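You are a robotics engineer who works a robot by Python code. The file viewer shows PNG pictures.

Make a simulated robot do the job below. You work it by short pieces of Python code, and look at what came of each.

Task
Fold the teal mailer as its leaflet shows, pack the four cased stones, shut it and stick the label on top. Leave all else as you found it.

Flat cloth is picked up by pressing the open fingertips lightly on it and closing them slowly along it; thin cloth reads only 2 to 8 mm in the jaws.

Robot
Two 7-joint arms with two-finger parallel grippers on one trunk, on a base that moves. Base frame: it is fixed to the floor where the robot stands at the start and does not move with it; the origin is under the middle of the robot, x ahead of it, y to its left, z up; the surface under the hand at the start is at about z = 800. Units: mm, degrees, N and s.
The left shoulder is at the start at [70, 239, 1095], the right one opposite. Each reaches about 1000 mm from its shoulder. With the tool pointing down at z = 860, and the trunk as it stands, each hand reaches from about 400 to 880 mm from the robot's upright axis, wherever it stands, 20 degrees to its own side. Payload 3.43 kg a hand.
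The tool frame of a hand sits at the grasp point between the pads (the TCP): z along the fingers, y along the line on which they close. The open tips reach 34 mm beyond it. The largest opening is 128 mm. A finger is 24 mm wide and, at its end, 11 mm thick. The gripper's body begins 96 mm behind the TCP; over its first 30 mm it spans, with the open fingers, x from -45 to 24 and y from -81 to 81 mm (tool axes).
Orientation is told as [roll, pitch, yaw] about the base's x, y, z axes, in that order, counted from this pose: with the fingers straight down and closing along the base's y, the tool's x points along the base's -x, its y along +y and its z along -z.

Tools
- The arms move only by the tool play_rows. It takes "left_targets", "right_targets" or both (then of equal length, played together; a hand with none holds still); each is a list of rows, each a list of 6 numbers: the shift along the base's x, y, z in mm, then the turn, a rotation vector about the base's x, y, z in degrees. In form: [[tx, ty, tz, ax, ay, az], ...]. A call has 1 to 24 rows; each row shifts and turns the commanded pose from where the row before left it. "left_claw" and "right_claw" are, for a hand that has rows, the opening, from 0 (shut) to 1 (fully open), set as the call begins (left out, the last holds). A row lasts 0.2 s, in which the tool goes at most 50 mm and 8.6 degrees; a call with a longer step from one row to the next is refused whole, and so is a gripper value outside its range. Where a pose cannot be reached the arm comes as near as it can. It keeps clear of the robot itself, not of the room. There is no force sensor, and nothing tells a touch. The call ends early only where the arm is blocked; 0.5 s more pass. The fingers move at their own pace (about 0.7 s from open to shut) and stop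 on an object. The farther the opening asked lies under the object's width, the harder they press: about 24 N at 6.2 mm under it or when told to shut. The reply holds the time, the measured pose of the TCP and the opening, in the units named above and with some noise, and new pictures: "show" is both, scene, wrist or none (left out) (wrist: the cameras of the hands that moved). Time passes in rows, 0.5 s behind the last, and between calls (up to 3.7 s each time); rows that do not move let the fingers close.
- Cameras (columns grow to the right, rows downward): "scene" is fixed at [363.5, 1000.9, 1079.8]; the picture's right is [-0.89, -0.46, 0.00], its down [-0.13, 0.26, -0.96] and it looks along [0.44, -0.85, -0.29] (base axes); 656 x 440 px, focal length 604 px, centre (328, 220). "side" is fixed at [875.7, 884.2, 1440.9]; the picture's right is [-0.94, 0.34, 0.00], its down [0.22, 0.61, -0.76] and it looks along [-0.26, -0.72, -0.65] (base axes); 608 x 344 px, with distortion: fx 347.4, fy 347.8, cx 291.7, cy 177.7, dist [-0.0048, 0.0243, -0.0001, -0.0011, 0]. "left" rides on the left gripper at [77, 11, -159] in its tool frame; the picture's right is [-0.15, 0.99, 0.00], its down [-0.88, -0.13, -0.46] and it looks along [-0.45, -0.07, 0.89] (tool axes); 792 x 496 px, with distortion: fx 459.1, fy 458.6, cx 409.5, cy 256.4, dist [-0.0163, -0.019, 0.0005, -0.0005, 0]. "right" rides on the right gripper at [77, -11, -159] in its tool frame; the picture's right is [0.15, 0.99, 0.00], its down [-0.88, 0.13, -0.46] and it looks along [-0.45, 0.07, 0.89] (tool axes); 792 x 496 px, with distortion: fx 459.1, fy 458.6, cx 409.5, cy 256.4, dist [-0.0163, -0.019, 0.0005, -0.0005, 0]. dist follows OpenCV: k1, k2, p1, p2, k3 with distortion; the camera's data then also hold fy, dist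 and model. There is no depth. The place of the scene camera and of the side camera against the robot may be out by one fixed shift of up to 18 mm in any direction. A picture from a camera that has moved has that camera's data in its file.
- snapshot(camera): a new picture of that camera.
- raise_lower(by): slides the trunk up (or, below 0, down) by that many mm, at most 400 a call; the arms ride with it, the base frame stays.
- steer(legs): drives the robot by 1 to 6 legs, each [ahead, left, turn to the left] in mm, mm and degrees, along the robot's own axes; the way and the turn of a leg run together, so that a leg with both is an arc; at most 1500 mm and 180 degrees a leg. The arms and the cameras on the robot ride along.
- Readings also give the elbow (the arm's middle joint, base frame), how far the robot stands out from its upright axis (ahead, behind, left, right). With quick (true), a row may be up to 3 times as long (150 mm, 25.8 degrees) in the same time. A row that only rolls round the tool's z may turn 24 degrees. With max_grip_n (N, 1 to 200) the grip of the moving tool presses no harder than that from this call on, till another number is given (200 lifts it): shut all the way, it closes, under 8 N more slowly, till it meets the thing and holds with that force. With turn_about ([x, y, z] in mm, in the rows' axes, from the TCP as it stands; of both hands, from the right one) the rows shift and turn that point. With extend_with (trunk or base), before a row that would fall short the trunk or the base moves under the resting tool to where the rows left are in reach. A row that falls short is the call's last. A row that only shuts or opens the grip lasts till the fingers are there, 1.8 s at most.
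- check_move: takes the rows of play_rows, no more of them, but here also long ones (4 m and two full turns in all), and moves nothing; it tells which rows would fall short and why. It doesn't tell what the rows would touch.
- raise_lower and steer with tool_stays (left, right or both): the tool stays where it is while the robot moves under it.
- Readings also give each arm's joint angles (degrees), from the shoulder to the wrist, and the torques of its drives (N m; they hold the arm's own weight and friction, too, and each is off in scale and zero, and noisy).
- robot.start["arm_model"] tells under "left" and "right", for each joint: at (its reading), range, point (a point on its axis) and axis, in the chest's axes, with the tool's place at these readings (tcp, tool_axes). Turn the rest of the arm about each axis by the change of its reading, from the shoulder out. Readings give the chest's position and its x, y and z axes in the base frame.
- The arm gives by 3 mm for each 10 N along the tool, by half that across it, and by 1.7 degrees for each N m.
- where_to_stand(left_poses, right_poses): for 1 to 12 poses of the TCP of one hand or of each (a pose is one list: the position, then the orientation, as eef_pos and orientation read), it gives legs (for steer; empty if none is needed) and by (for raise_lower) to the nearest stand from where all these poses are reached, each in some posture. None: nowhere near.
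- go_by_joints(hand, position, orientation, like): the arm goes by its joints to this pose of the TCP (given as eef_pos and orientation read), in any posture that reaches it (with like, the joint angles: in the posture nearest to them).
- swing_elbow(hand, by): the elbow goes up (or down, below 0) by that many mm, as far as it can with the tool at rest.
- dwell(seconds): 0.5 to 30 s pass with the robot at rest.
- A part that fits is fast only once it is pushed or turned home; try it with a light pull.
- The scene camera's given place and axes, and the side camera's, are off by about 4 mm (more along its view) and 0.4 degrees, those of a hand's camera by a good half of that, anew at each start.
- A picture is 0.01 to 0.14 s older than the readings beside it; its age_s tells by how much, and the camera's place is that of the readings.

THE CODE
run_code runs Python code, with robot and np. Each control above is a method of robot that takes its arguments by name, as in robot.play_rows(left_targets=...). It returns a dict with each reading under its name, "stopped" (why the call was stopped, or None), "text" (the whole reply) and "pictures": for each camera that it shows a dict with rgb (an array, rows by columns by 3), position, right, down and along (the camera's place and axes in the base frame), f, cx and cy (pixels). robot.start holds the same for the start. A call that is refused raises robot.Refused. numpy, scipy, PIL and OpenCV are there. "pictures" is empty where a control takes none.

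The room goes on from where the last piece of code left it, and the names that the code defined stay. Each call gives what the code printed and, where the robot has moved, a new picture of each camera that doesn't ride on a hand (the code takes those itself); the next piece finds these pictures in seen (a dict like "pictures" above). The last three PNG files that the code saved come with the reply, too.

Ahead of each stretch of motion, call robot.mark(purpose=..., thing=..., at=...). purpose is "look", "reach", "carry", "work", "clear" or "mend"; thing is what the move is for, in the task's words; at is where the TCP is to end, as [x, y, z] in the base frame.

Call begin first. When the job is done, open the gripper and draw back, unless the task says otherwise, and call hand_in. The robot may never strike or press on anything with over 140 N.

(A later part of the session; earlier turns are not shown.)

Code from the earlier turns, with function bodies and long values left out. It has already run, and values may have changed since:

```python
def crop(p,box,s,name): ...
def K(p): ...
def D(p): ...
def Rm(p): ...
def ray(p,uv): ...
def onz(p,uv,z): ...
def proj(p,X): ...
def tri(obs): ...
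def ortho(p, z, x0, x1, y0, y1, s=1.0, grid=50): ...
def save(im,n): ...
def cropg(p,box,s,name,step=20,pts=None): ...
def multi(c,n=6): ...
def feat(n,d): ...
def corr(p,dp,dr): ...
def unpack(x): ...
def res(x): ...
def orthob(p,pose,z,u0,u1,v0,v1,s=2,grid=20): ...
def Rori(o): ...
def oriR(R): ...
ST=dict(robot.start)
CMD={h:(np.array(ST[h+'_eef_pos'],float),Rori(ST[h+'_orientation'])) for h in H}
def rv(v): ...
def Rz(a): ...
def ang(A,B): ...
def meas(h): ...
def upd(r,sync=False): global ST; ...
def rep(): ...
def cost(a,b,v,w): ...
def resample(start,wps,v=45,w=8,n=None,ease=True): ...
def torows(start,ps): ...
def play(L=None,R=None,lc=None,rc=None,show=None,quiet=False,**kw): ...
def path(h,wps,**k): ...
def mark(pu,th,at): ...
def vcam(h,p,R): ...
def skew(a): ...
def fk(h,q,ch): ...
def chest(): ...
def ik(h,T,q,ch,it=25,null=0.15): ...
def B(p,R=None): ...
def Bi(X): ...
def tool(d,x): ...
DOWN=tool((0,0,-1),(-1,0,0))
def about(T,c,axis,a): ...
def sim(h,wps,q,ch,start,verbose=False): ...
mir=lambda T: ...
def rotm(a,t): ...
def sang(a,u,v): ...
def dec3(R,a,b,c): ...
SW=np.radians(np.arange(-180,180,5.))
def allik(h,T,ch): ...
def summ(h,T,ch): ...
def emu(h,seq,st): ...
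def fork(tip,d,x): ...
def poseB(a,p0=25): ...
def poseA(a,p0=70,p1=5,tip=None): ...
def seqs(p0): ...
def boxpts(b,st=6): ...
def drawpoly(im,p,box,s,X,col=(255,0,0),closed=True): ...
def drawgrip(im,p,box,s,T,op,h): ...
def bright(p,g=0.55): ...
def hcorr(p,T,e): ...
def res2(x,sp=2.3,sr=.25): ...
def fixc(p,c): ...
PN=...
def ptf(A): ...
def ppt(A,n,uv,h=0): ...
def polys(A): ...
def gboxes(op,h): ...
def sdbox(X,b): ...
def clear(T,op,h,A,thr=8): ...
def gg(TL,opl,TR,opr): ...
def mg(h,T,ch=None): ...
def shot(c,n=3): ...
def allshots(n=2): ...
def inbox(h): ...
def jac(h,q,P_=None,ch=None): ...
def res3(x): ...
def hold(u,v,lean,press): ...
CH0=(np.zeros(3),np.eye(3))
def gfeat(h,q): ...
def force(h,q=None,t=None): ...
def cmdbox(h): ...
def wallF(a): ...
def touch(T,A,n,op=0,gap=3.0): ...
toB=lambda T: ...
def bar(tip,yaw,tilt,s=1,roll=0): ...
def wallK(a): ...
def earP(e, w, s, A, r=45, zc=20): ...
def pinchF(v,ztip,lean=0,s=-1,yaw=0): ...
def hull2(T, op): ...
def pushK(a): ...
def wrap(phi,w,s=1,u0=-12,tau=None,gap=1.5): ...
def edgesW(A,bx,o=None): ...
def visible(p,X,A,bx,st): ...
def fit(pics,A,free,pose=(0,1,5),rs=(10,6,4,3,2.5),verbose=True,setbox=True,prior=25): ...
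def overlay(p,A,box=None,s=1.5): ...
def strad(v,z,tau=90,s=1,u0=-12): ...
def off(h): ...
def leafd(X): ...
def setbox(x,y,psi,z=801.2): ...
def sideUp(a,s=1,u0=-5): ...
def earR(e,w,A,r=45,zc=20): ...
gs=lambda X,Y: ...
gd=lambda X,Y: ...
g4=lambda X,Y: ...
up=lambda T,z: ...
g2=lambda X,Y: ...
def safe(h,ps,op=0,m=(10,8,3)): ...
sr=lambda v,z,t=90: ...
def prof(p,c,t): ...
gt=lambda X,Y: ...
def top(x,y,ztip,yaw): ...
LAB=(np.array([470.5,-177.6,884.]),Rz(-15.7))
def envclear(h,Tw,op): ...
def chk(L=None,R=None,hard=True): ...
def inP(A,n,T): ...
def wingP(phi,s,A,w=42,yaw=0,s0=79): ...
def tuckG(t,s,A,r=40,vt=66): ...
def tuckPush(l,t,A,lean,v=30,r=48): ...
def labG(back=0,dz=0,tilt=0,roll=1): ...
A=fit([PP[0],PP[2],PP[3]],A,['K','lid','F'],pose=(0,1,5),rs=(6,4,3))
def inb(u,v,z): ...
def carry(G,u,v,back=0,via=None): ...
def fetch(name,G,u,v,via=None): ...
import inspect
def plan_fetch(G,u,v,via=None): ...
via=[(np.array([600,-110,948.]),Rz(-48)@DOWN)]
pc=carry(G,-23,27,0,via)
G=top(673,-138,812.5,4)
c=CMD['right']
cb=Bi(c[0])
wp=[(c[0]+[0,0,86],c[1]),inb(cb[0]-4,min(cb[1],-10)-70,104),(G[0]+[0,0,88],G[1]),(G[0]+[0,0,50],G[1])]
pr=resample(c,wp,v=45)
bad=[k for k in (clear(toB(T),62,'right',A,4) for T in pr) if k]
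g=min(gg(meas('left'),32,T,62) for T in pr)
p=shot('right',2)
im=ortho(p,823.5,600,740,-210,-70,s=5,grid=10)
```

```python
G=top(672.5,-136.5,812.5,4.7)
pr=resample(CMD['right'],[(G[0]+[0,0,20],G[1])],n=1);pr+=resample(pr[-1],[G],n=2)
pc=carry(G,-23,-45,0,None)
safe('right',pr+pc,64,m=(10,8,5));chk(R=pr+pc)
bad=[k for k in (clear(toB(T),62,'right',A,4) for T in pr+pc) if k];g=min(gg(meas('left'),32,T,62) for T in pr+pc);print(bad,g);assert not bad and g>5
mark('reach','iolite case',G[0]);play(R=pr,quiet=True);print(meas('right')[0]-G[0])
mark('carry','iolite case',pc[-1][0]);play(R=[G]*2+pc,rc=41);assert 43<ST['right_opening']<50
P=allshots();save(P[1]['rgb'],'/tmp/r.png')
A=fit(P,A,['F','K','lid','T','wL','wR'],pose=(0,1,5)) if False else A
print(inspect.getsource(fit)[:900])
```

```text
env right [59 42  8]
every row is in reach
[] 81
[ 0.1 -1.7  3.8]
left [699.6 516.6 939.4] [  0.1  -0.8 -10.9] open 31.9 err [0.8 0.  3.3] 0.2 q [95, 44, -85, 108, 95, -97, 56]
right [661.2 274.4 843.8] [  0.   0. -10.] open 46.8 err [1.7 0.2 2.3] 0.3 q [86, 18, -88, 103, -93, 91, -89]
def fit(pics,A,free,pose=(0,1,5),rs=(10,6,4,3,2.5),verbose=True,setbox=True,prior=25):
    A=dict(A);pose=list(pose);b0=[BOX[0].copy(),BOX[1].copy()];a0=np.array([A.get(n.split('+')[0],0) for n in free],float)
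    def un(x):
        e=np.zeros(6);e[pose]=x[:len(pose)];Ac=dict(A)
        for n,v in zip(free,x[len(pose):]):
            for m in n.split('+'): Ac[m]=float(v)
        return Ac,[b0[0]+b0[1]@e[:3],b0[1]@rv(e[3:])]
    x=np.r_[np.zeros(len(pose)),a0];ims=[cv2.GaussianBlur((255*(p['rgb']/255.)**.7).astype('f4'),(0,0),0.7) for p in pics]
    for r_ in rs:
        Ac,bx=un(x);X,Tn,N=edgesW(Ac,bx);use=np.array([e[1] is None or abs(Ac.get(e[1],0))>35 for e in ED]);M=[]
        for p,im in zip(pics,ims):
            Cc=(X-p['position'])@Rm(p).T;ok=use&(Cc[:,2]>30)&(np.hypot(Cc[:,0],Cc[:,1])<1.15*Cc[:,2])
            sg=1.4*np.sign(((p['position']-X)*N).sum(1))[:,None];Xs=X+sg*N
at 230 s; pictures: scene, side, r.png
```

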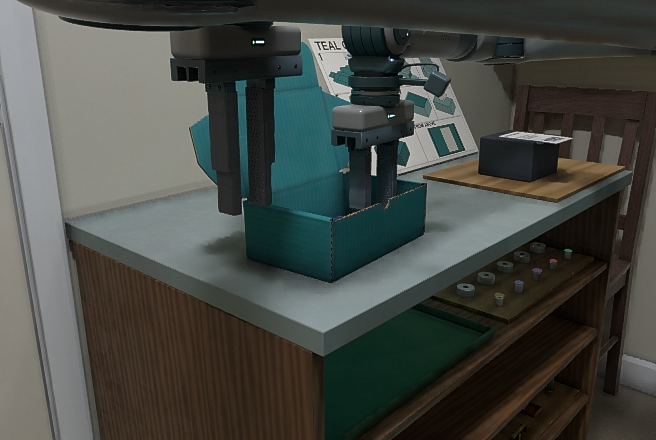

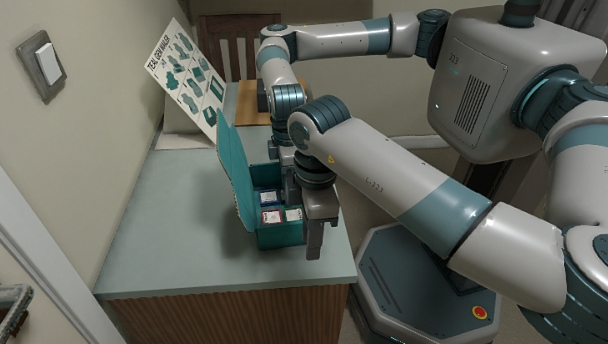

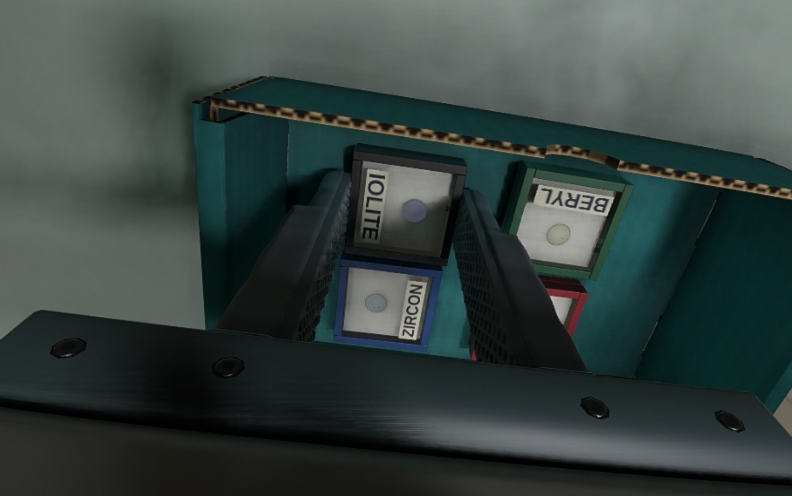

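```python
A=fit(P,A,['F','K','lid','T','wL','wR'])
save(overlay(P[2],A,(150,20,470,300),s=3),'/tmp/a.png');save(overlay(P[3],A,(190,90,350,270),s=5),'/tmp/b.png');save(overlay(P[0],A,s=1.2),'/tmp/c.png')
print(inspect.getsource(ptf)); print(PN); 
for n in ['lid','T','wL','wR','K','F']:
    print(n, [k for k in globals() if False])
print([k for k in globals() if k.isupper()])
```

```text
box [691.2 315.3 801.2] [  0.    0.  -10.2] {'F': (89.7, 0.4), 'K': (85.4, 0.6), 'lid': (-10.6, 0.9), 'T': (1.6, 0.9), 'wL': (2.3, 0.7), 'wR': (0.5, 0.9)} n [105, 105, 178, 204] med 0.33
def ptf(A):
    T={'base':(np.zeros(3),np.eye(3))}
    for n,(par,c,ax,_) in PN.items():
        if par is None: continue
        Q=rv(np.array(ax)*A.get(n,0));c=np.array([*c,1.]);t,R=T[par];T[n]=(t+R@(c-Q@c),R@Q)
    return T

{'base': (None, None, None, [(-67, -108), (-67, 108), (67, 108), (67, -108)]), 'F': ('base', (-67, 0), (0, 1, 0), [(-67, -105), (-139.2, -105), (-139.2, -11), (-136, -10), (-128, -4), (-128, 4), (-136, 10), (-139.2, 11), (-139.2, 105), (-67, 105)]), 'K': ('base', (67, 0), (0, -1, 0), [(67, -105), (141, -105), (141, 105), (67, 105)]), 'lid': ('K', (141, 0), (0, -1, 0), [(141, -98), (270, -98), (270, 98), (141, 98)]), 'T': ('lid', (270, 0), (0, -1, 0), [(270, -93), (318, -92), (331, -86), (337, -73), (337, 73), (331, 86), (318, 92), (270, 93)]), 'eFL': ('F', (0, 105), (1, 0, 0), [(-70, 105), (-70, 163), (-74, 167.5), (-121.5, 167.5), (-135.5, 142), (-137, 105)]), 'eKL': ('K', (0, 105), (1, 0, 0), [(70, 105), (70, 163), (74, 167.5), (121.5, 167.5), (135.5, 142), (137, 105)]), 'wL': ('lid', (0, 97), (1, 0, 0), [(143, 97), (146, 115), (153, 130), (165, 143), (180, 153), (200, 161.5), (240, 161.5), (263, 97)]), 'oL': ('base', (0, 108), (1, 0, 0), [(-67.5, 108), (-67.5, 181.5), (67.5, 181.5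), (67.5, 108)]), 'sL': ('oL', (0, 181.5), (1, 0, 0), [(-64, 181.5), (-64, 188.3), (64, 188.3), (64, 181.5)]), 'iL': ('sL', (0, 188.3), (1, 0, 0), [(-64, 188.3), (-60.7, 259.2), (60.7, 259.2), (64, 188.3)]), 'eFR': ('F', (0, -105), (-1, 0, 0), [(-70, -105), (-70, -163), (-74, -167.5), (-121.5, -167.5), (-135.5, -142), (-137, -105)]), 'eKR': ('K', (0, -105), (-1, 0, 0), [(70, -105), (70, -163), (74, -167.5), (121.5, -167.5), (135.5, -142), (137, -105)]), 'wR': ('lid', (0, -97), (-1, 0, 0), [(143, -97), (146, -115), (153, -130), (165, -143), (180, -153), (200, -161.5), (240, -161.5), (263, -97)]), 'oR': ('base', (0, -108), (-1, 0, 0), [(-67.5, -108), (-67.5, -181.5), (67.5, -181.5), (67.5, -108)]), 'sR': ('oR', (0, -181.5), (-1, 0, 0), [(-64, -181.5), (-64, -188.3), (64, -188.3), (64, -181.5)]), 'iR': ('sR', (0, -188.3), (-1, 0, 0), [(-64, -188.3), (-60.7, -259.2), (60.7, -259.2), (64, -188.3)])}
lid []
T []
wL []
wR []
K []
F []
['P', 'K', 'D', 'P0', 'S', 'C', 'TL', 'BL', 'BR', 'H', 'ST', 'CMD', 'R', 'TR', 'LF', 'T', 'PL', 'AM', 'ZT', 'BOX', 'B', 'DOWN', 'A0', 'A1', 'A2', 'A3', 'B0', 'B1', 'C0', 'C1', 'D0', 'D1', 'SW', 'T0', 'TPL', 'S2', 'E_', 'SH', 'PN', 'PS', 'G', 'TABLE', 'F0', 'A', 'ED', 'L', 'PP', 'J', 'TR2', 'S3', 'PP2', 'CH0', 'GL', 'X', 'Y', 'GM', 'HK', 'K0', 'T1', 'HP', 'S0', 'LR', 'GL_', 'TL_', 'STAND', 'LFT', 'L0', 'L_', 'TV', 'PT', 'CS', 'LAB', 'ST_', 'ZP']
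at 230 s; pictures: a.png, b.png, c.png
```

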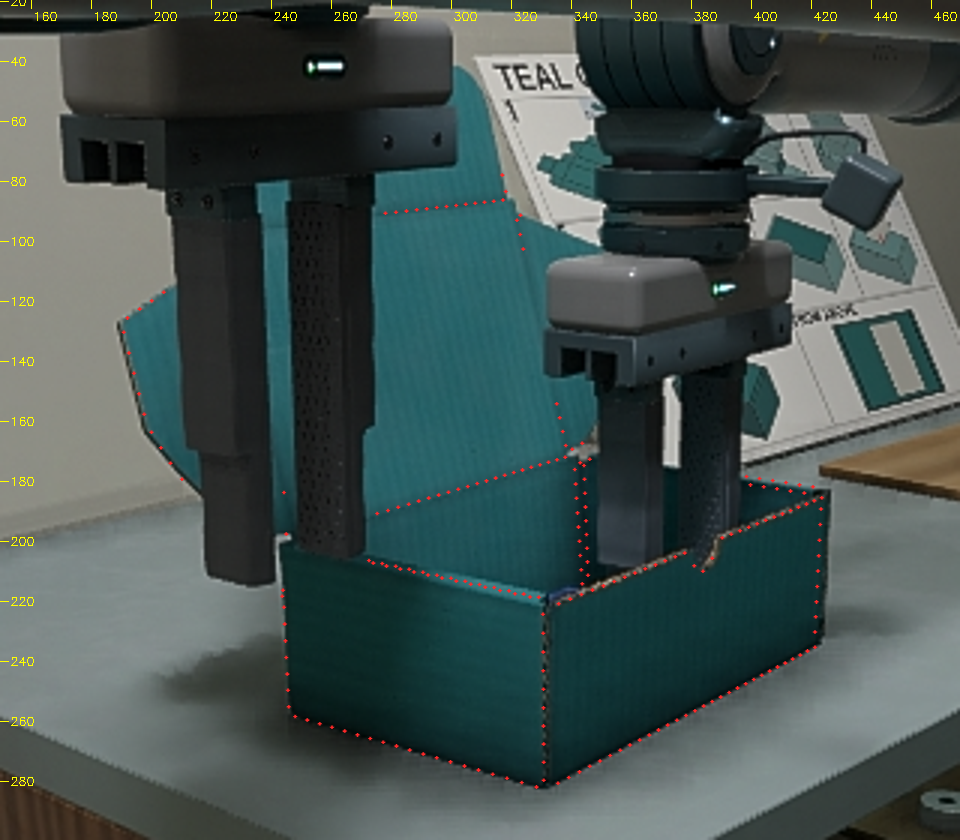

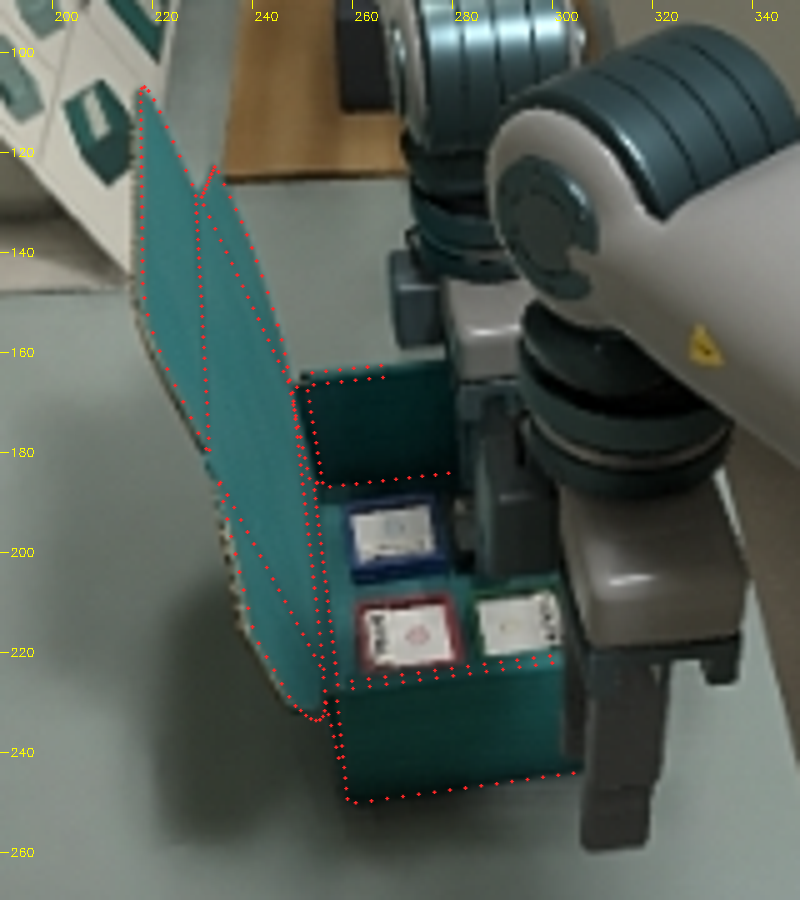

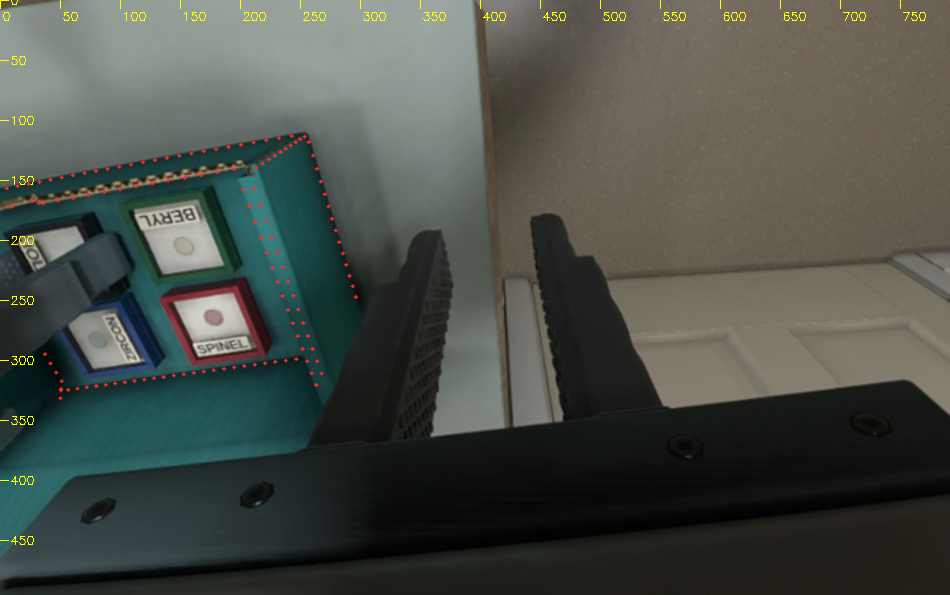

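```python
def wingG(phi,s,A,beta=22,s0=80,r0=42,back=0):
    n='wL' if s>0 else 'wR';b=np.radians(beta);d=np.array((-np.cos(b),-s*np.sin(b),0))
    return inP({**A,n:phi},n,fork(np.array((141+s0,s*(97+r0),1))-back*d,d,(0,1,0)))
ch=(np.array(ST['chest position']),np.array(ST['chest axes']).T)
print(CH0)
A=dict(A);A['T']=0;A['wL']=A['wR']=0
for beta in (22,):
  for nm,Aa,phi in [('flat',A,0),('45',A,45),('96',A,96),('l20',{**A,'lid':20,'K':86},96),('l40',{**A,'lid':40,'K':87},96),('l52',{**A,'lid':52,'K':87},96)]:
    Ab={**Aa,'T':56,'wL':phi,'wR':phi}
    TLw,TRw=wingG(phi,1,Aa,beta),wingG(phi,-1,Aa,beta)
    print(nm,'gg',gg(B(*TLw),3,B(*TRw),3),clear(TLw,4,'left',Ab),clear(TRw,4,'right',Ab))
    print('   L',summ('left',B(*TLw),ch));print('   R',summ('right',B(*TRw),ch))
for t in (0,55,108):
    print('tuck',t,summ('right',B(*tuckG(t,-1,A)),ch),clear(tuckG(t,-1,A),4,'right',{**A,'T':t}))
```

```text
(array([0., 0., 0.]), array([[1., 0., 0.],
       [0., 1., 0.],
       [0., 0., 1.]]))
flat gg 256 {'f:wL': 2.0} {'f:wR': 2.0}
   L  b2[-140,140] m25 [109, 23, -117, 56, -39, 90, 112] b3[-140,140] m23 [107, 24, -112, 56, 137, -92, -66]
   R  b2[-140,140] m35 [107, 30, -107, 74, -47, 80, -42] b3[-135,140] m32 [104, 30, -101, 74, 129, -83, 140]
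45 gg 176 {'f:wL': 2.0} {'f:wR': 2.0}
   L  b2[120,140] m8 [126, 26, -135, 85, -39, 62, 164] b3[55,140] m39 [112, 34, -108, 85, 120, -76, -3]
   R  b2[-145,-50] m41 [113, 32, -106, 94, -65, 71, 21] b3[-125,-50] m19 [90, 32, -71, 94, 96, -95, -153]
96 gg 6 {'f:T': 5.8, 'f:wL': 2.0} {'f:T': 5.8, 'f:wR': 2.0}
   L  b2[70,150] m34 [115, 25, -108, 93, -74, 81, -117] b3[70,150] m34 [115, 25, -108, 93, 106, -81, 63]
   R  b2[-155,-70] m36 [118, 19, -110, 93, -71, 79, 81] b3[-155,-70] m36 [118, 19, -110, 93, 109, -79, -99]
l20 gg 6 {'f:T': 5.8, 'f:wL': 2.0} {'f:T': 5.8, 'f:wR': 2.0}
   L  b0[110,110] m1 [-65, 146, 69, 130, -117, 75, -78] b1[110,110] m1 [-65, 146, 69, 130, 63, -75, 102] b2[65,150] m14 [86, 36, -75, 130, -123, 100, -93] b3[65,150] m14 [86, 36, -75, 130, 57, -100, 87]
   R  b2[-165,-85] m18 [133, 9, -129, 126, -106, 62, 130] b3[-165,-85] m18 [133, 9, -129, 126, 74, -62, -50]
l40 gg 6 {'f:T': 5.8, 'f:wL': 2.0} {'f:T': 5.8, 'f:wR': 2.0}
   L none -1
   R  b2[-160,5] m6 [129, -6, -136, 138, -129, 82, 165] b3[-170,5] m6 [134, -12, -141, 138, 51, -75, -9]
l52 gg 6 {'f:T': 5.8, 'f:wL': 2.0} {'f:T': 5.8, 'f:wR': 2.0}
   L none -3
   R  b2[-145,15] m6 [24, 0, -53, 138, 136, 107, 39] b3[-160,15] m6 [119, -14, -140, 138, 46, -102, -5]
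tuck 0  b2[-135,30] m57 [84, 45, -89, 87, 0, 41, -81] b3[-135,30] m36 [55, 34, -39, 87, 128, -55, 136] {'f:T': 2.0}
tuck 55  b1[-135,-130] m1 [-64, 146, 33, 96, -121, -55, -1] b2[-120,30] m48 [73, 47, -74, 96, -17, 37, -123] b3[-135,30] m48 [45, 27, -23, 96, 113, -63, 92] {'f:T': 2.0}
tuck 108  b2[-135,30] m34 [38, 15, -6, 98, -81, 78, -138] b3[-135,30] m46 [42, 30, -26, 98, 116, -58, 35] {'f:T': 2.0}
at 230 s; pictures: none, as the robot has not moved
```

```python
def chs(sx,sy,hd,dz=0):
    cur=ST['robot x, y, heading'];c=chest();Q=Rz(hd-cur[2])
    return (Q@(c[0]-[cur[0],cur[1],0])+[sx,sy,dz],Q@c[1])
def vblock(al,t,A,r=38,w=46,v=25,lift=0,K=88):
    # front fingertip's inner edge on the tuck at r, rear fingertip's inner edge `lift` above the lid
    Aa={**A,'K':K,'lid':180-al-K,'T':t};P2=ppt(Aa,'T',(270+r,v),-1.5);tl,Rl=ptf(Aa)['lid']
    q=(P2-tl)@Rl;dn=q[2]-(1-1.5-lift);ds=np.sqrt(max(w*w-dn*dn,1));P1=tl+Rl@np.array([q[0]-ds,v,1-1.5-lift])
    y=(P1-P2)/np.linalg.norm(P1-P2);d=np.cross(y,[0,1,0]);d*=-np.sign(d[2])
    return fork((P1+P2)/2,d,(0,1,0)),Aa
def stopL(gap=1,K=88,tilt=38): return bar((67+1.5+12+50/np.tan(np.radians(K))+gap,0,24),0,tilt,1)
fl=LAB[1][:,0]
Aw=lambda l,K:{**A,'lid':l,'K':K}
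jobs={'Lw0':('left',B(*wingG(0,1,A))),'Lw45':('left',B(*wingG(45,1,A))),'Lw93':('left',B(*wingG(93,1,A))),'Lw_30':('left',B(*wingG(93,1,Aw(30,87)))),'Lw_50':('left',B(*wingG(93,1,Aw(50,87)))),'Lw_50b':('left',B(*wingG(93,1,Aw(50,87),back=40))),'Lstop':('left',B(*stopL())),
 'Rt0':('right',B(*tuckG(0,-1,A))),'Rt108':('right',B(*tuckG(108,-1,A))),'Rw0':('right',B(*wingG(0,-1,A))),'Rw93':('right',B(*wingG(93,-1,A))),'Rw_50':('right',B(*wingG(93,-1,Aw(50,87)))),'Rw_50b':('right',B(*wingG(93,-1,Aw(50,87),back=40))),
 'Rv0':('right',B(*vblock(45,56,A,lift=10)[0])),'Rv1':('right',B(*vblock(22,110,A)[0])),'lab+':('right',labG(0,0,0,1)),'lab-':('right',labG(0,0,0,-1)),'lab+b':('right',labG(35,0,0,1)),'lab-b':('right',labG(35,0,0,-1))}
def mm(h,T,ch):
    a=allik(h,T,ch);return 'out' if a is None else f'{int(a[1][2].max())}/{int(a[1][3].max())}'
print(' '*22,*[f'{k:>7}' for k in jobs])
for st in [(104.5,319.9,-3.6,0),(44,324,-3.6,0),(4,326,-3.6,0),(-36,328,-3.6,0),(4,326,-3.6,80),(44,324,-3.6,120),(104.5,319.9,-3.6,160),(10,400,-10,0),(10,400,-10,80)]:
    c=chs(*st);print(f'{str(st):22}',*[f'{mm(h,T,c):>7}' for h,T in jobs.values()])
```

```text
                           Lw0    Lw45    Lw93   Lw_30   Lw_50  Lw_50b   Lstop     Rt0   Rt108     Rw0    Rw93   Rw_50  Rw_50b     Rv0     Rv1    lab+    lab-   lab+b   lab-b
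(104.5, 319.9, -3.6, 0)   24/23    8/38   35/35     4/4   -3/-3     out   25/47   56/35   33/46   34/31   36/36     4/4     0/0    29/8   26/25   -3/-3   -3/-3   -5/-5   -5/-5
(44, 324, -3.6, 0)         out   13/34   33/33   14/14    -5/6    -4/0   15/43   60/39   27/47   30/27   35/35   12/12     7/7    30/3   28/19     0/0     0/0   -2/-2   -2/-2
(4, 326, -3.6, 0)          out   17/33   33/33   21/21   -6/12    -5/5    8/40   54/42   24/45   22/21   33/33   17/18   12/12    29/5   29/13     3/3     3/3     0/0     0/0
(-36, 328, -3.6, 0)        out   24/28   27/33   28/28   -6/19   -5/12     out   38/38   22/42     out   31/31   15/21   16/17    28/8    28/6     7/7     7/7     3/3     3/3
(4, 326, -3.6, 80)         out   17/37   37/37   17/22   -6/18   -5/10   10/34   52/41   28/44   28/27   36/36   20/23   17/17    29/0   28/18   13/13   13/13   10/10   10/10
(44, 324, -3.6, 120)     20/19   13/40   38/38   10/17    0/15     1/8   11/43   57/43   32/45   35/35   37/37   21/21   15/15    29/7   27/23   16/16   16/16   14/14   14/14
(104.5, 319.9, -3.6, 160)   34/33    6/44   39/39     2/9    9/12     5/5   13/49   63/46   36/47   42/37   38/38   18/18   13/13   28/21   25/25   19/19   19/19   18/18   18/18
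(10, 400, -10, 0)          out   11/35   33/33   20/20    1/12     3/5   15/45   40/35   21/39     out   34/34   11/16   10/10    31/8   31/11   13/13   13/13     9/9     9/9
(10, 400, -10, 80)         out   10/40   36/36   20/21    3/17    4/10    8/43   34/33   24/37     out   35/35   12/21   14/15    31/4   31/16   22/22   22/22   18/18   18/18
at 230 s; pictures: none, as the robot has not moved
```

```python
print(' '*22,*[f'{k:>7}' for k in jobs])
for st in [(104.5,319.9,-3.6,dz) for dz in (160,190,220,250,280)]:
    c=chs(*st);print(f'{str(st):22}',*[f'{mm(h,T,c):>7}' for h,T in jobs.values()])
c=chs(104.5,319.9,-3.6,220)
for k,(h,T) in jobs.items(): print(k,summ(h,T,c))
```

```text
Lw0    Lw45    Lw93   Lw_30   Lw_50  Lw_50b   Lstop     Rt0   Rt108     Rw0    Rw93   Rw_50  Rw_50b     Rv0     Rv1    lab+    lab-   lab+b   lab-b
(104.5, 319.9, -3.6, 160)   34/33    6/44   39/39     2/9    9/12     5/5   13/49   63/46   36/47   42/37   38/38   18/18   13/13   28/21   25/25   19/19   19/19   18/18   18/18
(104.5, 319.9, -3.6, 190)   35/34    6/44   39/39    0/12   13/15     9/9   14/47   61/45   37/46   44/38   39/39   21/21   17/17   29/22   24/24   24/24   24/24   23/23   23/23
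(104.5, 319.9, -3.6, 220)   35/35    6/45   40/40   -3/15   16/19   13/13   16/46   60/44   39/45   45/39   38/38   25/25   20/20   28/22   25/24   30/30   30/30   28/28   28/28
(104.5, 319.9, -3.6, 250)   36/36    6/47   42/42   -5/18   19/24   18/18   18/44   58/43   40/44   45/39   39/39   29/29   24/24   28/22   25/24   35/35   35/35   34/34   34/34
(104.5, 319.9, -3.6, 280)   37/37    7/49   42/42   -6/21   22/28   22/22   20/41   56/42   41/43   45/41   41/41   34/34   29/29   28/23   23/24   41/38   38/41   39/38   38/39
Lw0  b2[-140,140] m35 [88, 23, -112, 54, -51, 78, 108] b3[-140,140] m35 [86, 24, -106, 54, 124, -80, -70]
Lw45  b2[35,140] m6 [108, 24, -141, 86, -47, 42, 163] b3[35,140] m46 [84, 35, -96, 86, 97, -69, -1]
Lw93  b2[45,145] m40 [90, 28, -103, 95, -98, 75, -114] b3[45,145] m40 [90, 28, -103, 95, 82, -75, 66]
Lw_30  b3[-25,135] m15 [4, -5, -13, 129, -9, -85, 5]
Lw_50  b2[0,120] m16 [19, 36, -65, 124, 148, 70, -104] b3[-30,130] m20 [-11, 0, -15, 124, -14, -45, 13]
Lw_50b  b2[0,125] m14 [-5, 23, -38, 130, 150, 59, -132] b3[-35,125] m14 [-18, -6, -11, 130, -9, -45, 1]
Lstop  b2[-140,140] m17 [77, 20, -128, 57, -2, 46, 155] b3[-140,140] m47 [55, 24, -74, 57, 117, -60, 3]
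Rt0  b2[-140,35] m61 [63, 38, -86, 72, 0, 50, -100] b3[-140,35] m45 [37, 22, -25, 72, 118, -69, 115]
Rt108  b2[-140,25] m39 [68, 40, -105, 79, 20, 48, 133] b3[-140,35] m45 [28, 22, -23, 79, 117, -67, 6]
Rw0  b2[-140,140] m45 [85, 30, -102, 72, -62, 69, -46] b3[-140,140] m39 [88, 29, -108, 72, 122, -66, 132]
Rw93  b2[-145,-50] m39 [93, 21, -108, 96, -96, 73, 87] b3[-145,-50] m39 [93, 21, -108, 96, 84, -73, -93]
Rw_50  b2[-125,35] m26 [15, 17, -65, 118, 135, 87, 71] b3[-125,35] m26 [15, 17, -65, 118, -45, -87, -109]
Rw_50b  b2[-65,40] m21 [15, 17, -70, 123, 133, 93, 71] b3[-65,40] m21 [15, 17, -70, 123, -47, -94, -109]
Rv0  b2[-160,-60] m29 [89, 6, -105, 109, -116, 84, 24] b3[-160,-70] m23 [102, 0, -120, 109, 72, -68, -149]
Rv1  b2[-150,15] m26 [81, 3, -113, 109, -136, 88, 33] b3[-150,15] m25 [81, 3, -113, 109, 44, -88, -147]
lab+  b0[-140,-130] m12 [156, 116, 135, 114, 98, 74, 41] b1[-140,-130] m12 [156, 116, 135, 114, -82, -74, -139] b2[-180,65] m30 [-9, 68, -66, 114, 102, 83, 43] b3[-180,65] m30 [-9, 68, -66, 114, -78, -83, -137]
lab-  b0[-140,-130] m12 [156, 116, 135, 114, 98, 74, -139] b1[-140,-130] m12 [156, 116, 135, 114, -82, -74, 41] b2[-180,65] m30 [-9, 68, -66, 114, 102, 83, -137] b3[-180,65] m30 [-9, 68, -66, 114, -78, -83, 43]
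lab+b  b0[-155,-140] m13 [152, 116, 134, 115, 95, 77, 42] b1[-155,-140] m13 [152, 116, 134, 115, -85, -77, -138] b2[-180,175] m29 [-22, 66, -55, 115, 97, 82, 42] b3[-180,175] m29 [-22, 66, -55, 115, -83, -82, -138]
lab-b  b0[-155,-140] m12 [152, 116, 135, 115, 95, 77, -138] b1[-155,-140] m12 [152, 116, 135, 115, -85, -77, 42] b2[-180,175] m29 [-22, 66, -55, 115, 97, 82, -138] b3[-180,175] m29 [-22, 66, -55, 115, -83, -82, 42]
at 230 s; pictures: none, as the robot has not moved
```

```python
def shiftv(T,d): return (T[0]+np.array(d,float),T[1])
def seqs(beta=22,lm=50):
    Rs=[shiftv(tuckG(0,-1,A),(-40,-70,0)),shiftv(tuckG(0,-1,A),(0,-46,0)),tuckG(0,-1,A),tuckG(54,-1,A),tuckG(108,-1,A),tuckG(60,-1,A),shiftv(tuckG(60,-1,A),(0,-46,0)),wingG(0,-1,A,beta,back=50),wingG(0,-1,A,beta)]
    Ls=[wingG(0,1,A,beta,back=50),wingG(0,1,A,beta)]
    for S_,s in ((Rs,-1),(Ls,1)):
        S_+=[wingG(p,s,A,beta) for p in (45,93)]+[wingG(93,s,Aw(l,87),beta) for l in (10,25,38,lm)]+[wingG(93,s,Aw(lm,87),beta,back=40)]
    Ls+=[shiftv(stopL(),(20,60,70)),stopL()]
    Rs+=[shiftv(vblock(45,56,A,lift=10)[0],(-30,-60,40)),vblock(45,56,A,lift=10)[0],vblock(45,110,A)[0],vblock(22,110,A)[0],fork((-62,25,75),(0,0,-1),(0,1,0))]
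    return [B(*T) for T in Ls],[B(*T) for T in Rs]
Ls,Rs=seqs()
for dz in (160,220,260):
    for h,S_ in (('left',Ls),('right',Rs)):
        print(dz,h,len(S_),emu(h,S_,(104.5,319.9,-3.6,dz))['text'][:400])
```

```text
160 left 11 every row is in reach
160 right 21 every row is in reach
220 left 11 every row is in reach
220 right 21 right hand would fall short: row 16 (row 16: joint 3, 6 at its end (1 is at the shoulder); short by 18.0 mm and 0.0 degrees; another posture of the arm reaches the last pose; with extend_with the robot looks for a place from which the rows are in reach)
260 left 11 every row is in reach
260 right 21 right hand would fall short: row 15, 16 (row 15: joint 3, 5 at its end (1 is at the shoulder); short by 3.0 mm and 1.0 degrees; another posture of the arm reaches the last pose; with extend_with the robot looks for a place from which the rows are in reach)
at 230 s; pictures: scene, side
```

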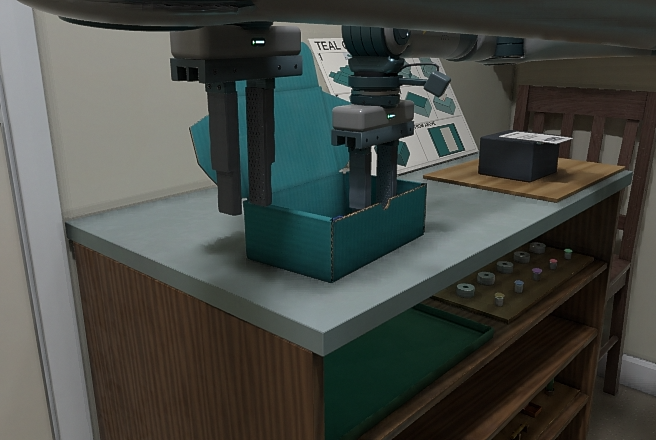

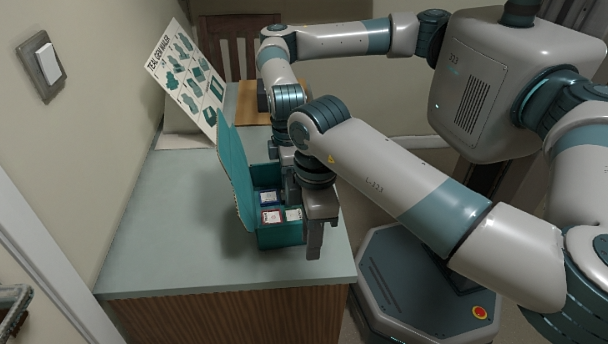

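```python
sw=np.degrees(SW);idx=np.arange(0,len(sw),3)
for dz in (160,):
  c=chs(104.5,319.9,-3.6,dz)
  for h,s,b in (('right',-1,2),('left',1,3)):
    print(h,dz,' '.join(f'{sw[i]:4.0f}' for i in idx))
    for l,bk in ((-10,0),(10,0),(25,0),(32,0),(38,0),(44,0),(50,0),(50,40)):
        q,m_,el=allik(h,B(*wingG(93,s,Aw(l,87),22,back=bk)),c);print(f'{l:4} {bk:3} ',' '.join(f'{m_[b][i]:4.0f}' for i in idx))
for dz in (130,145,175,190):
    for h,S_ in (('left',Ls),('right',Rs)):
        print(dz,h,len(S_),emu(h,S_,(104.5,319.9,-3.6,dz))['text'][:200])
```

```text
right 160 -180 -165 -150 -135 -120 -105  -90  -75  -60  -45  -30  -15    0   15   30   45   60   75   90  105  120  135  150  165
 -10   0   -20  -10    1   13   26   39   26   14    3   -8  -16  -21  -22  -18  -11  -21  -30  -36  -39  -37  -31  -22  -24  -31
  10   0   -15   -7    3   13   24   24   20    9    0   -7  -12  -13  -10   -3  -12  -24  -35  -45  -52  -50  -42  -31  -33  -24
  25   0   -14   -6    2   11   16   16   10    3   -2  -13   -7    1    7    3   -9  -20  -32  -44  -55  -59  -50  -39  -29  -21
  32   0   -15   -8    0    9   15   11    5   -4  -14   -7    2    9   15    5   -6  -17  -29  -41  -52  -61  -55  -43  -31  -22
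  38   0   -16   -9   -2    6   11    5   -4  -15   -7    2    9   15   15    8   -2  -14  -25  -37  -49  -60  -58  -47  -35  -23
  44   0   -19  -12   -5    3    4   -3  -14   -7    2    8   16   16   16   11    1  -10  -22  -34  -45  -57  -60  -50  -38  -26
  50   0   -22  -15   -8    0   -2  -11   -9   -1    4   12   18   18   18   14    4   -7  -18  -30  -42  -53  -59  -52  -41  -30
  50  40   -23  -13   -7   -1   -8  -12  -13  -10   -4    5   13   13   13   13    6   -4  -15  -27  -39  -51  -62  -58  -46  -34
left 160 -180 -165 -150 -135 -120 -105  -90  -75  -60  -45  -30  -15    0   15   30   45   60   75   90  105  120  135  150  165
 -10   0   -25  -30  -18  -16  -24  -30  -32  -30  -24  -16  -11  -18  -20  -19  -13   -5    6   17   30   40   24   10   -3  -14
  10   0   -24  -33  -23  -22  -32  -39  -41  -37  -29  -18   -7   -5   -8   -8   -4    2   11   21   22   22   21    7   -4  -14
  25   0   -24  -33  -24  -26  -36  -44  -45  -39  -29  -17   -5    7   10    9   10   12   12   12   12   12   12    5   -6  -15
  32   0   -25  -32  -23  -27  -38  -45  -45  -38  -27  -16   -4    8   10   10   10   10   10   10   10   10   10    3   -8  -17
  38   0   -26  -31  -21  -29  -39  -45  -44  -36  -26  -14   -2    9    9    9    9    9    9    9    9    9    9    1   -9  -18
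  44   0   -28  -29  -19  -30  -39  -45  -43  -35  -24  -12   -0   10   10   10   10   10   10   10   10   10   10   -0  -11  -19
  50   0   -30  -27  -19  -30  -39  -43  -41  -33  -22  -10    2   12   12   12   12   12   12   12   12   12   10   -2  -12  -21
  50  40   -30  -27  -22  -33  -42  -46  -42  -33  -21   -9    3    6    6    6    6    6    6    6    6    6    6   -3  -13  -21
130 left 11 every row is in reach
130 right 21 every row is in reach
145 left 11 every row is in reach
145 right 21 every row is in reach
175 left 11 every row is in reach
175 right 21 right hand would fall short: row 16 (row 16: joint 3, 6 at its end (1 is at the shoulder); short by 9.0 mm and 0.0 degrees; another posture of the arm reaches the last pose; with extend_with the robot
190 left 11 every row is in reach
190 right 21 right hand would fall short: row 16 (row 16: joint 3, 6 at its end (1 is at the shoulder); short by 12.0 mm and 1.0 degrees; another posture of the arm reaches the last pose; with extend_with the robo
at 230 s; pictures: scene, side
```

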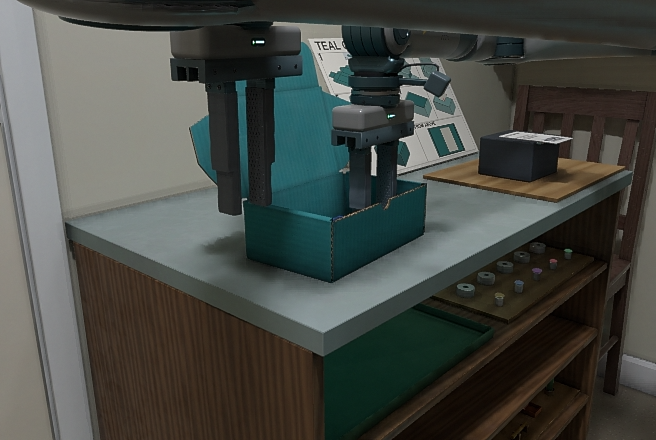

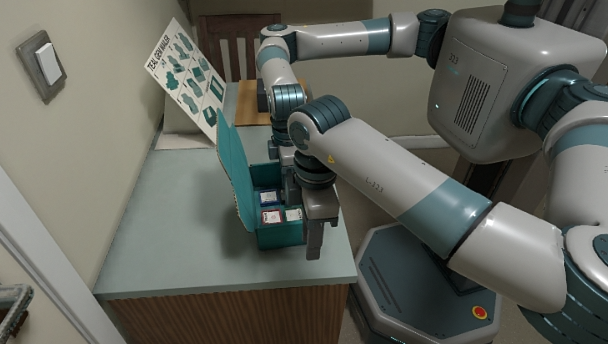

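```python
hi=sw<-85
def isl(T,c):
    a=allik('right',B(*T),c);return -99 if a is None else int(a[1][2][hi].max())
for st in [(104.5,319.9,-3.6,130),(104.5,319.9,-3.6,160),(74,322,-3.6,130),(44,324,-3.6,130),(44,324,-3.6,160),(30,325,-3.6,130),(60,360,-3.6,130),(60,360,-10,130),(60,290,-3.6,130)]:
    c=chs(*st)
    print(st,'R',[[isl(wingG(93,-1,Aw(l,87),b,back=bk),c) for l,bk in ((44,0),(50,0),(44,30))] for b in (22,15)],'L',[mm('left',B(*T),c) for T in (wingG(0,1,A),wingG(93,1,Aw(45,87)),wingG(93,1,Aw(45,87),back=30))],'lab',mm('right',labG(35,0,0,1),c))
for t in (50,56,62):
    print(t,[(b,r0,clear(wingG(93,-1,A,b,r0=r0),4,'right',{**A,'T':t,'wR':93},thr=20).get('f:T')) for b in (10,15,22) for r0 in (42,48,52)])
```

```text
(104.5, 319.9, -3.6, 130) R [[8, 2, 5], [12, 8, 8]] L ['32/32', '-1/6', '0/1'] lab 13/13
(104.5, 319.9, -3.6, 160) R [[6, 1, 4], [11, 7, 10]] L ['34/33', '1/10', '2/5'] lab 18/18
(74, 322, -3.6, 130) R [[10, 5, 8], [14, 9, 11]] L ['28/27', '-3/11', '-2/6'] lab 14/14
(44, 324, -3.6, 130) R [[9, 6, 10], [15, 9, 15]] L ['20/20', '-5/15', '-5/10'] lab 15/15
(44, 324, -3.6, 160) R [[7, 4, 9], [12, 7, 14]] L ['17/17', '-3/18', '-3/13'] lab 20/20
(30, 325, -3.6, 130) R [[10, 5, 11], [14, 9, 16]] L ['out', '-6/17', '-6/12'] lab 16/16
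(60, 360, -3.6, 130) R [[7, 2, 8], [11, 6, 10]] L ['26/26', '0/15', '0/10'] lab 18/18
(60, 360, -10, 130) R [[7, 4, 9], [11, 7, 14]] L ['30/30', '0/11', '1/6'] lab 18/18
(60, 290, -3.6, 130) R [[12, 8, 11], [16, 13, 16]] L ['25/24', '-7/11', '-7/6'] lab 12/12
50 [(10, 42, -3.4), (10, 48, 1.1), (10, 52, 4.2), (15, 42, 2.8), (15, 48, 7.8), (15, 52, 11.6), (22, 42, 12.9), (22, 48, 18.4), (22, 52, None)]
56 [(10, 42, -6.4), (10, 48, -2.3), (10, 52, 0.0), (15, 42, -2.2), (15, 48, 2.8), (15, 52, 6.2), (22, 42, 7.0), (22, 48, 12.5), (22, 52, 16.1)]
62 [(10, 42, -7.8), (10, 48, -6.6), (10, 52, -2.6), (15, 42, -5.5), (15, 48, -1.4), (15, 52, 2.0), (22, 42, 2.2), (22, 48, 7.0), (22, 52, 10.6)]
at 230 s; pictures: none, as the robot has not moved
```

```python
c=CMD['right']
mark('clear','iolite case',c[0]+[0,0,150])
play(R=[c],rc=63,quiet=True)
r=robot.raise_lower(by=150);upd(r);print(r['stopped'])
for h in CMD: CMD[h]=(CMD[h][0]+[0,0,150],CMD[h][1])
rep();print(ST['chest position'])
P=allshots();A=fit(P,A,['F','K','lid','T','wL','wR'])
save(overlay(P[1],A,s=1.2),'/tmp/a.png');save(overlay(P[0],A,s=1.2),'/tmp/c.png')
```

```text
None
left [ 700.   516.1 1086.8] [  0.1  -0.6 -10.9] open 31.9 err [ 1.2 -0.5  0.7] 0.2 q [95, 44, -84, 108, 95, -97, 57]
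right [659.9 272.7 992.3] [ -0.1   0.1 -10. ] open 63.3 err [ 0.4 -1.5  0.8] 0.4 q [86, 19, -88, 103, -94, 91, -89]
[109.1, 321.4, 1249.3]
box [691.  314.6 801.2] [  0.    0.  -10.2] {'F': (90.5, 0.3), 'K': (85.3, 0.5), 'lid': (-10.8, 0.7), 'T': (1.9, 0.9), 'wL': (2.3, 0.6), 'wR': (-0.4, 0.8)} n [234, 167, 272, 304] med 0.41
at 234 s; pictures: scene, side, a.png, c.png
```

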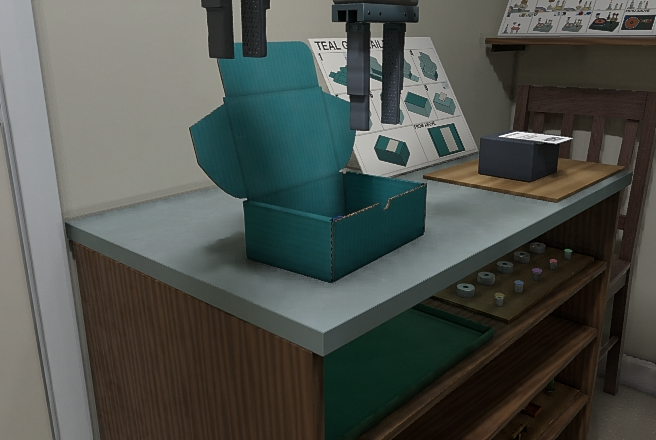

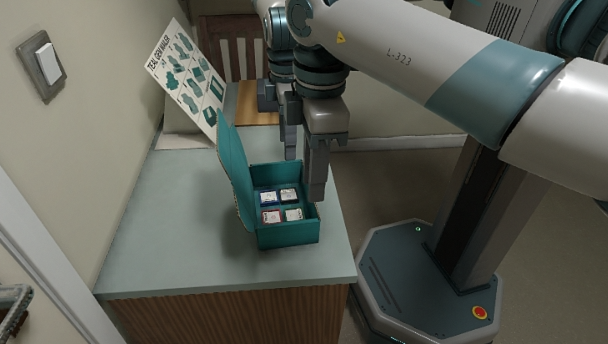

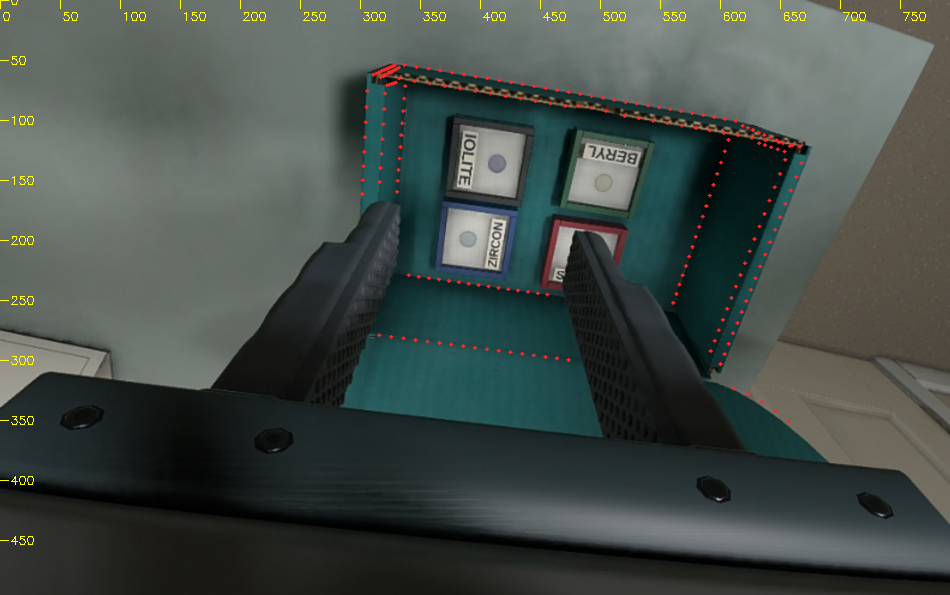

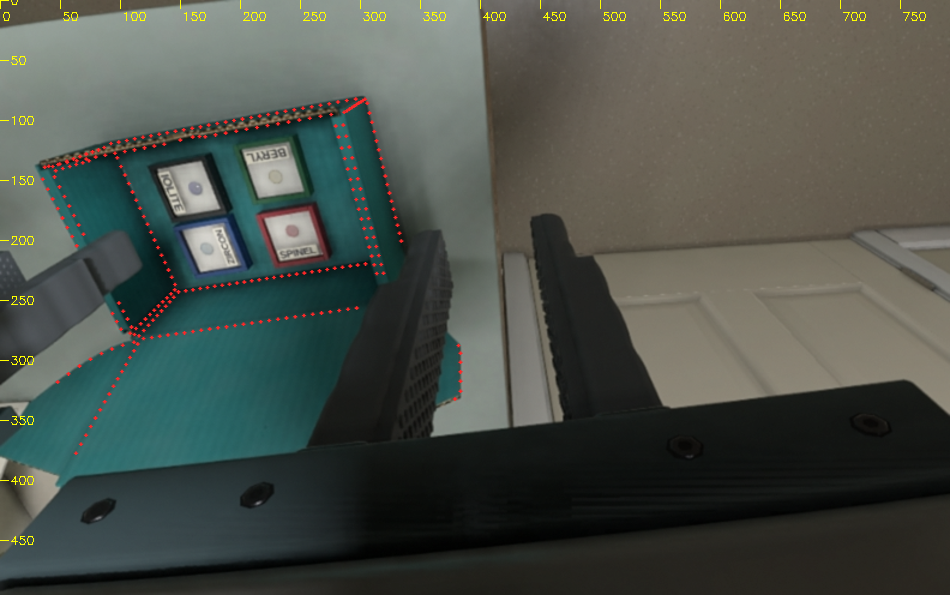

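```python
A['T']=0;A['wL']=1;A['wR']=0;A['lid']=-10.3
WG=lambda phi,s,Aa,back=0: wingG(phi,s,Aa,16,80,51,back)
pL=path('left',[B(*WG(0,1,A,back=62)),B(*WG(0,1,A,back=36))],v=45,w=8)
g0=tuckG(0,-1,A)
pR=path('right',[B(*shiftv(g0,(-38,-66,4))),B(*shiftv(g0,(-6,-52,0))),B(*shiftv(g0,(0,-40,0)))],v=45,w=8)
n=max(len(pL),len(pR));pL=path('left',[B(*WG(0,1,A,back=62)),B(*WG(0,1,A,back=36))],n=n);print(n,len(pR))
print([(i,k) for i,k in enumerate(clear(toB(T),30,'left',A) for T in pL) if k]);print([(i,k) for i,k in enumerate(clear(toB(T),30,'right',A) for T in pR) if k])
print([gg(a,32,b,63) for a,b in zip(pL,pR)]);safe('right',pR,63);chk(L=pL,R=pR)
```

```text
19 19
[]
[]
[104, 113, 128, 148, 169, 191, 197, 202, 207, 213, 221, 230, 240, 250, 261, 272, 283, 273, 255]
env right [ 76 122 157]
every row is in reach
at 234 s; pictures: scene, side
```

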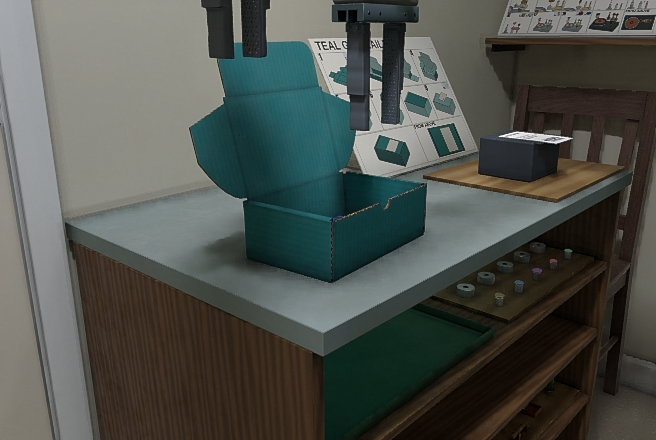

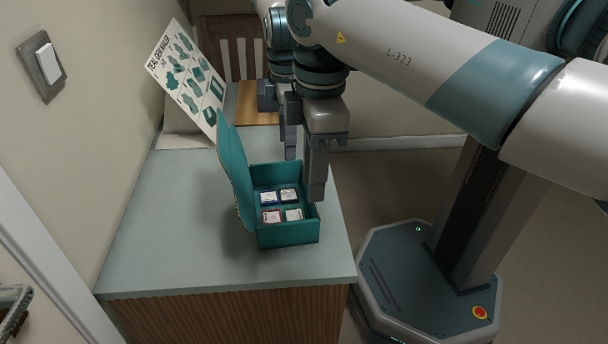

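```python
mark('reach',"mailer's tuck flap and left wing",B(*g0)[0]);play(L=pL,R=pR,lc=28,rc=28)
P=allshots();A=fit(P,A,['K','lid','T','wL','wR'])
save(overlay(P[1],A,s=1.2),'/tmp/a.png');save(overlay(P[0],A,s=1.2),'/tmp/c.png')
```

```text
left [ 829.7  458.7 1019.4] [-15.5 -15.6 -95.8] open 27.9 err [-0.2 -0.9  1.1] 0.2 q [85, 25, -79, 57, 102, -100, -60]
right [ 781.1  153.3 1038.2] [-90.   75.  169.7] open 28.0 err [ 0.1 -2.9 -1. ] 0.1 q [51, 41, -54, 80, -31, 54, -73]
box [689.5 315.  801.2] [  0.    0.  -10.6] {'K': (84.3, 0.4), 'lid': (-9.9, 0.7), 'T': (1.1, 0.7), 'wL': (1.9, 0.5), 'wR': (-1.5, 0.9)} n [124, 64, 298, 174] med 0.38
at 239 s; pictures: scene, side, a.png, c.png
```

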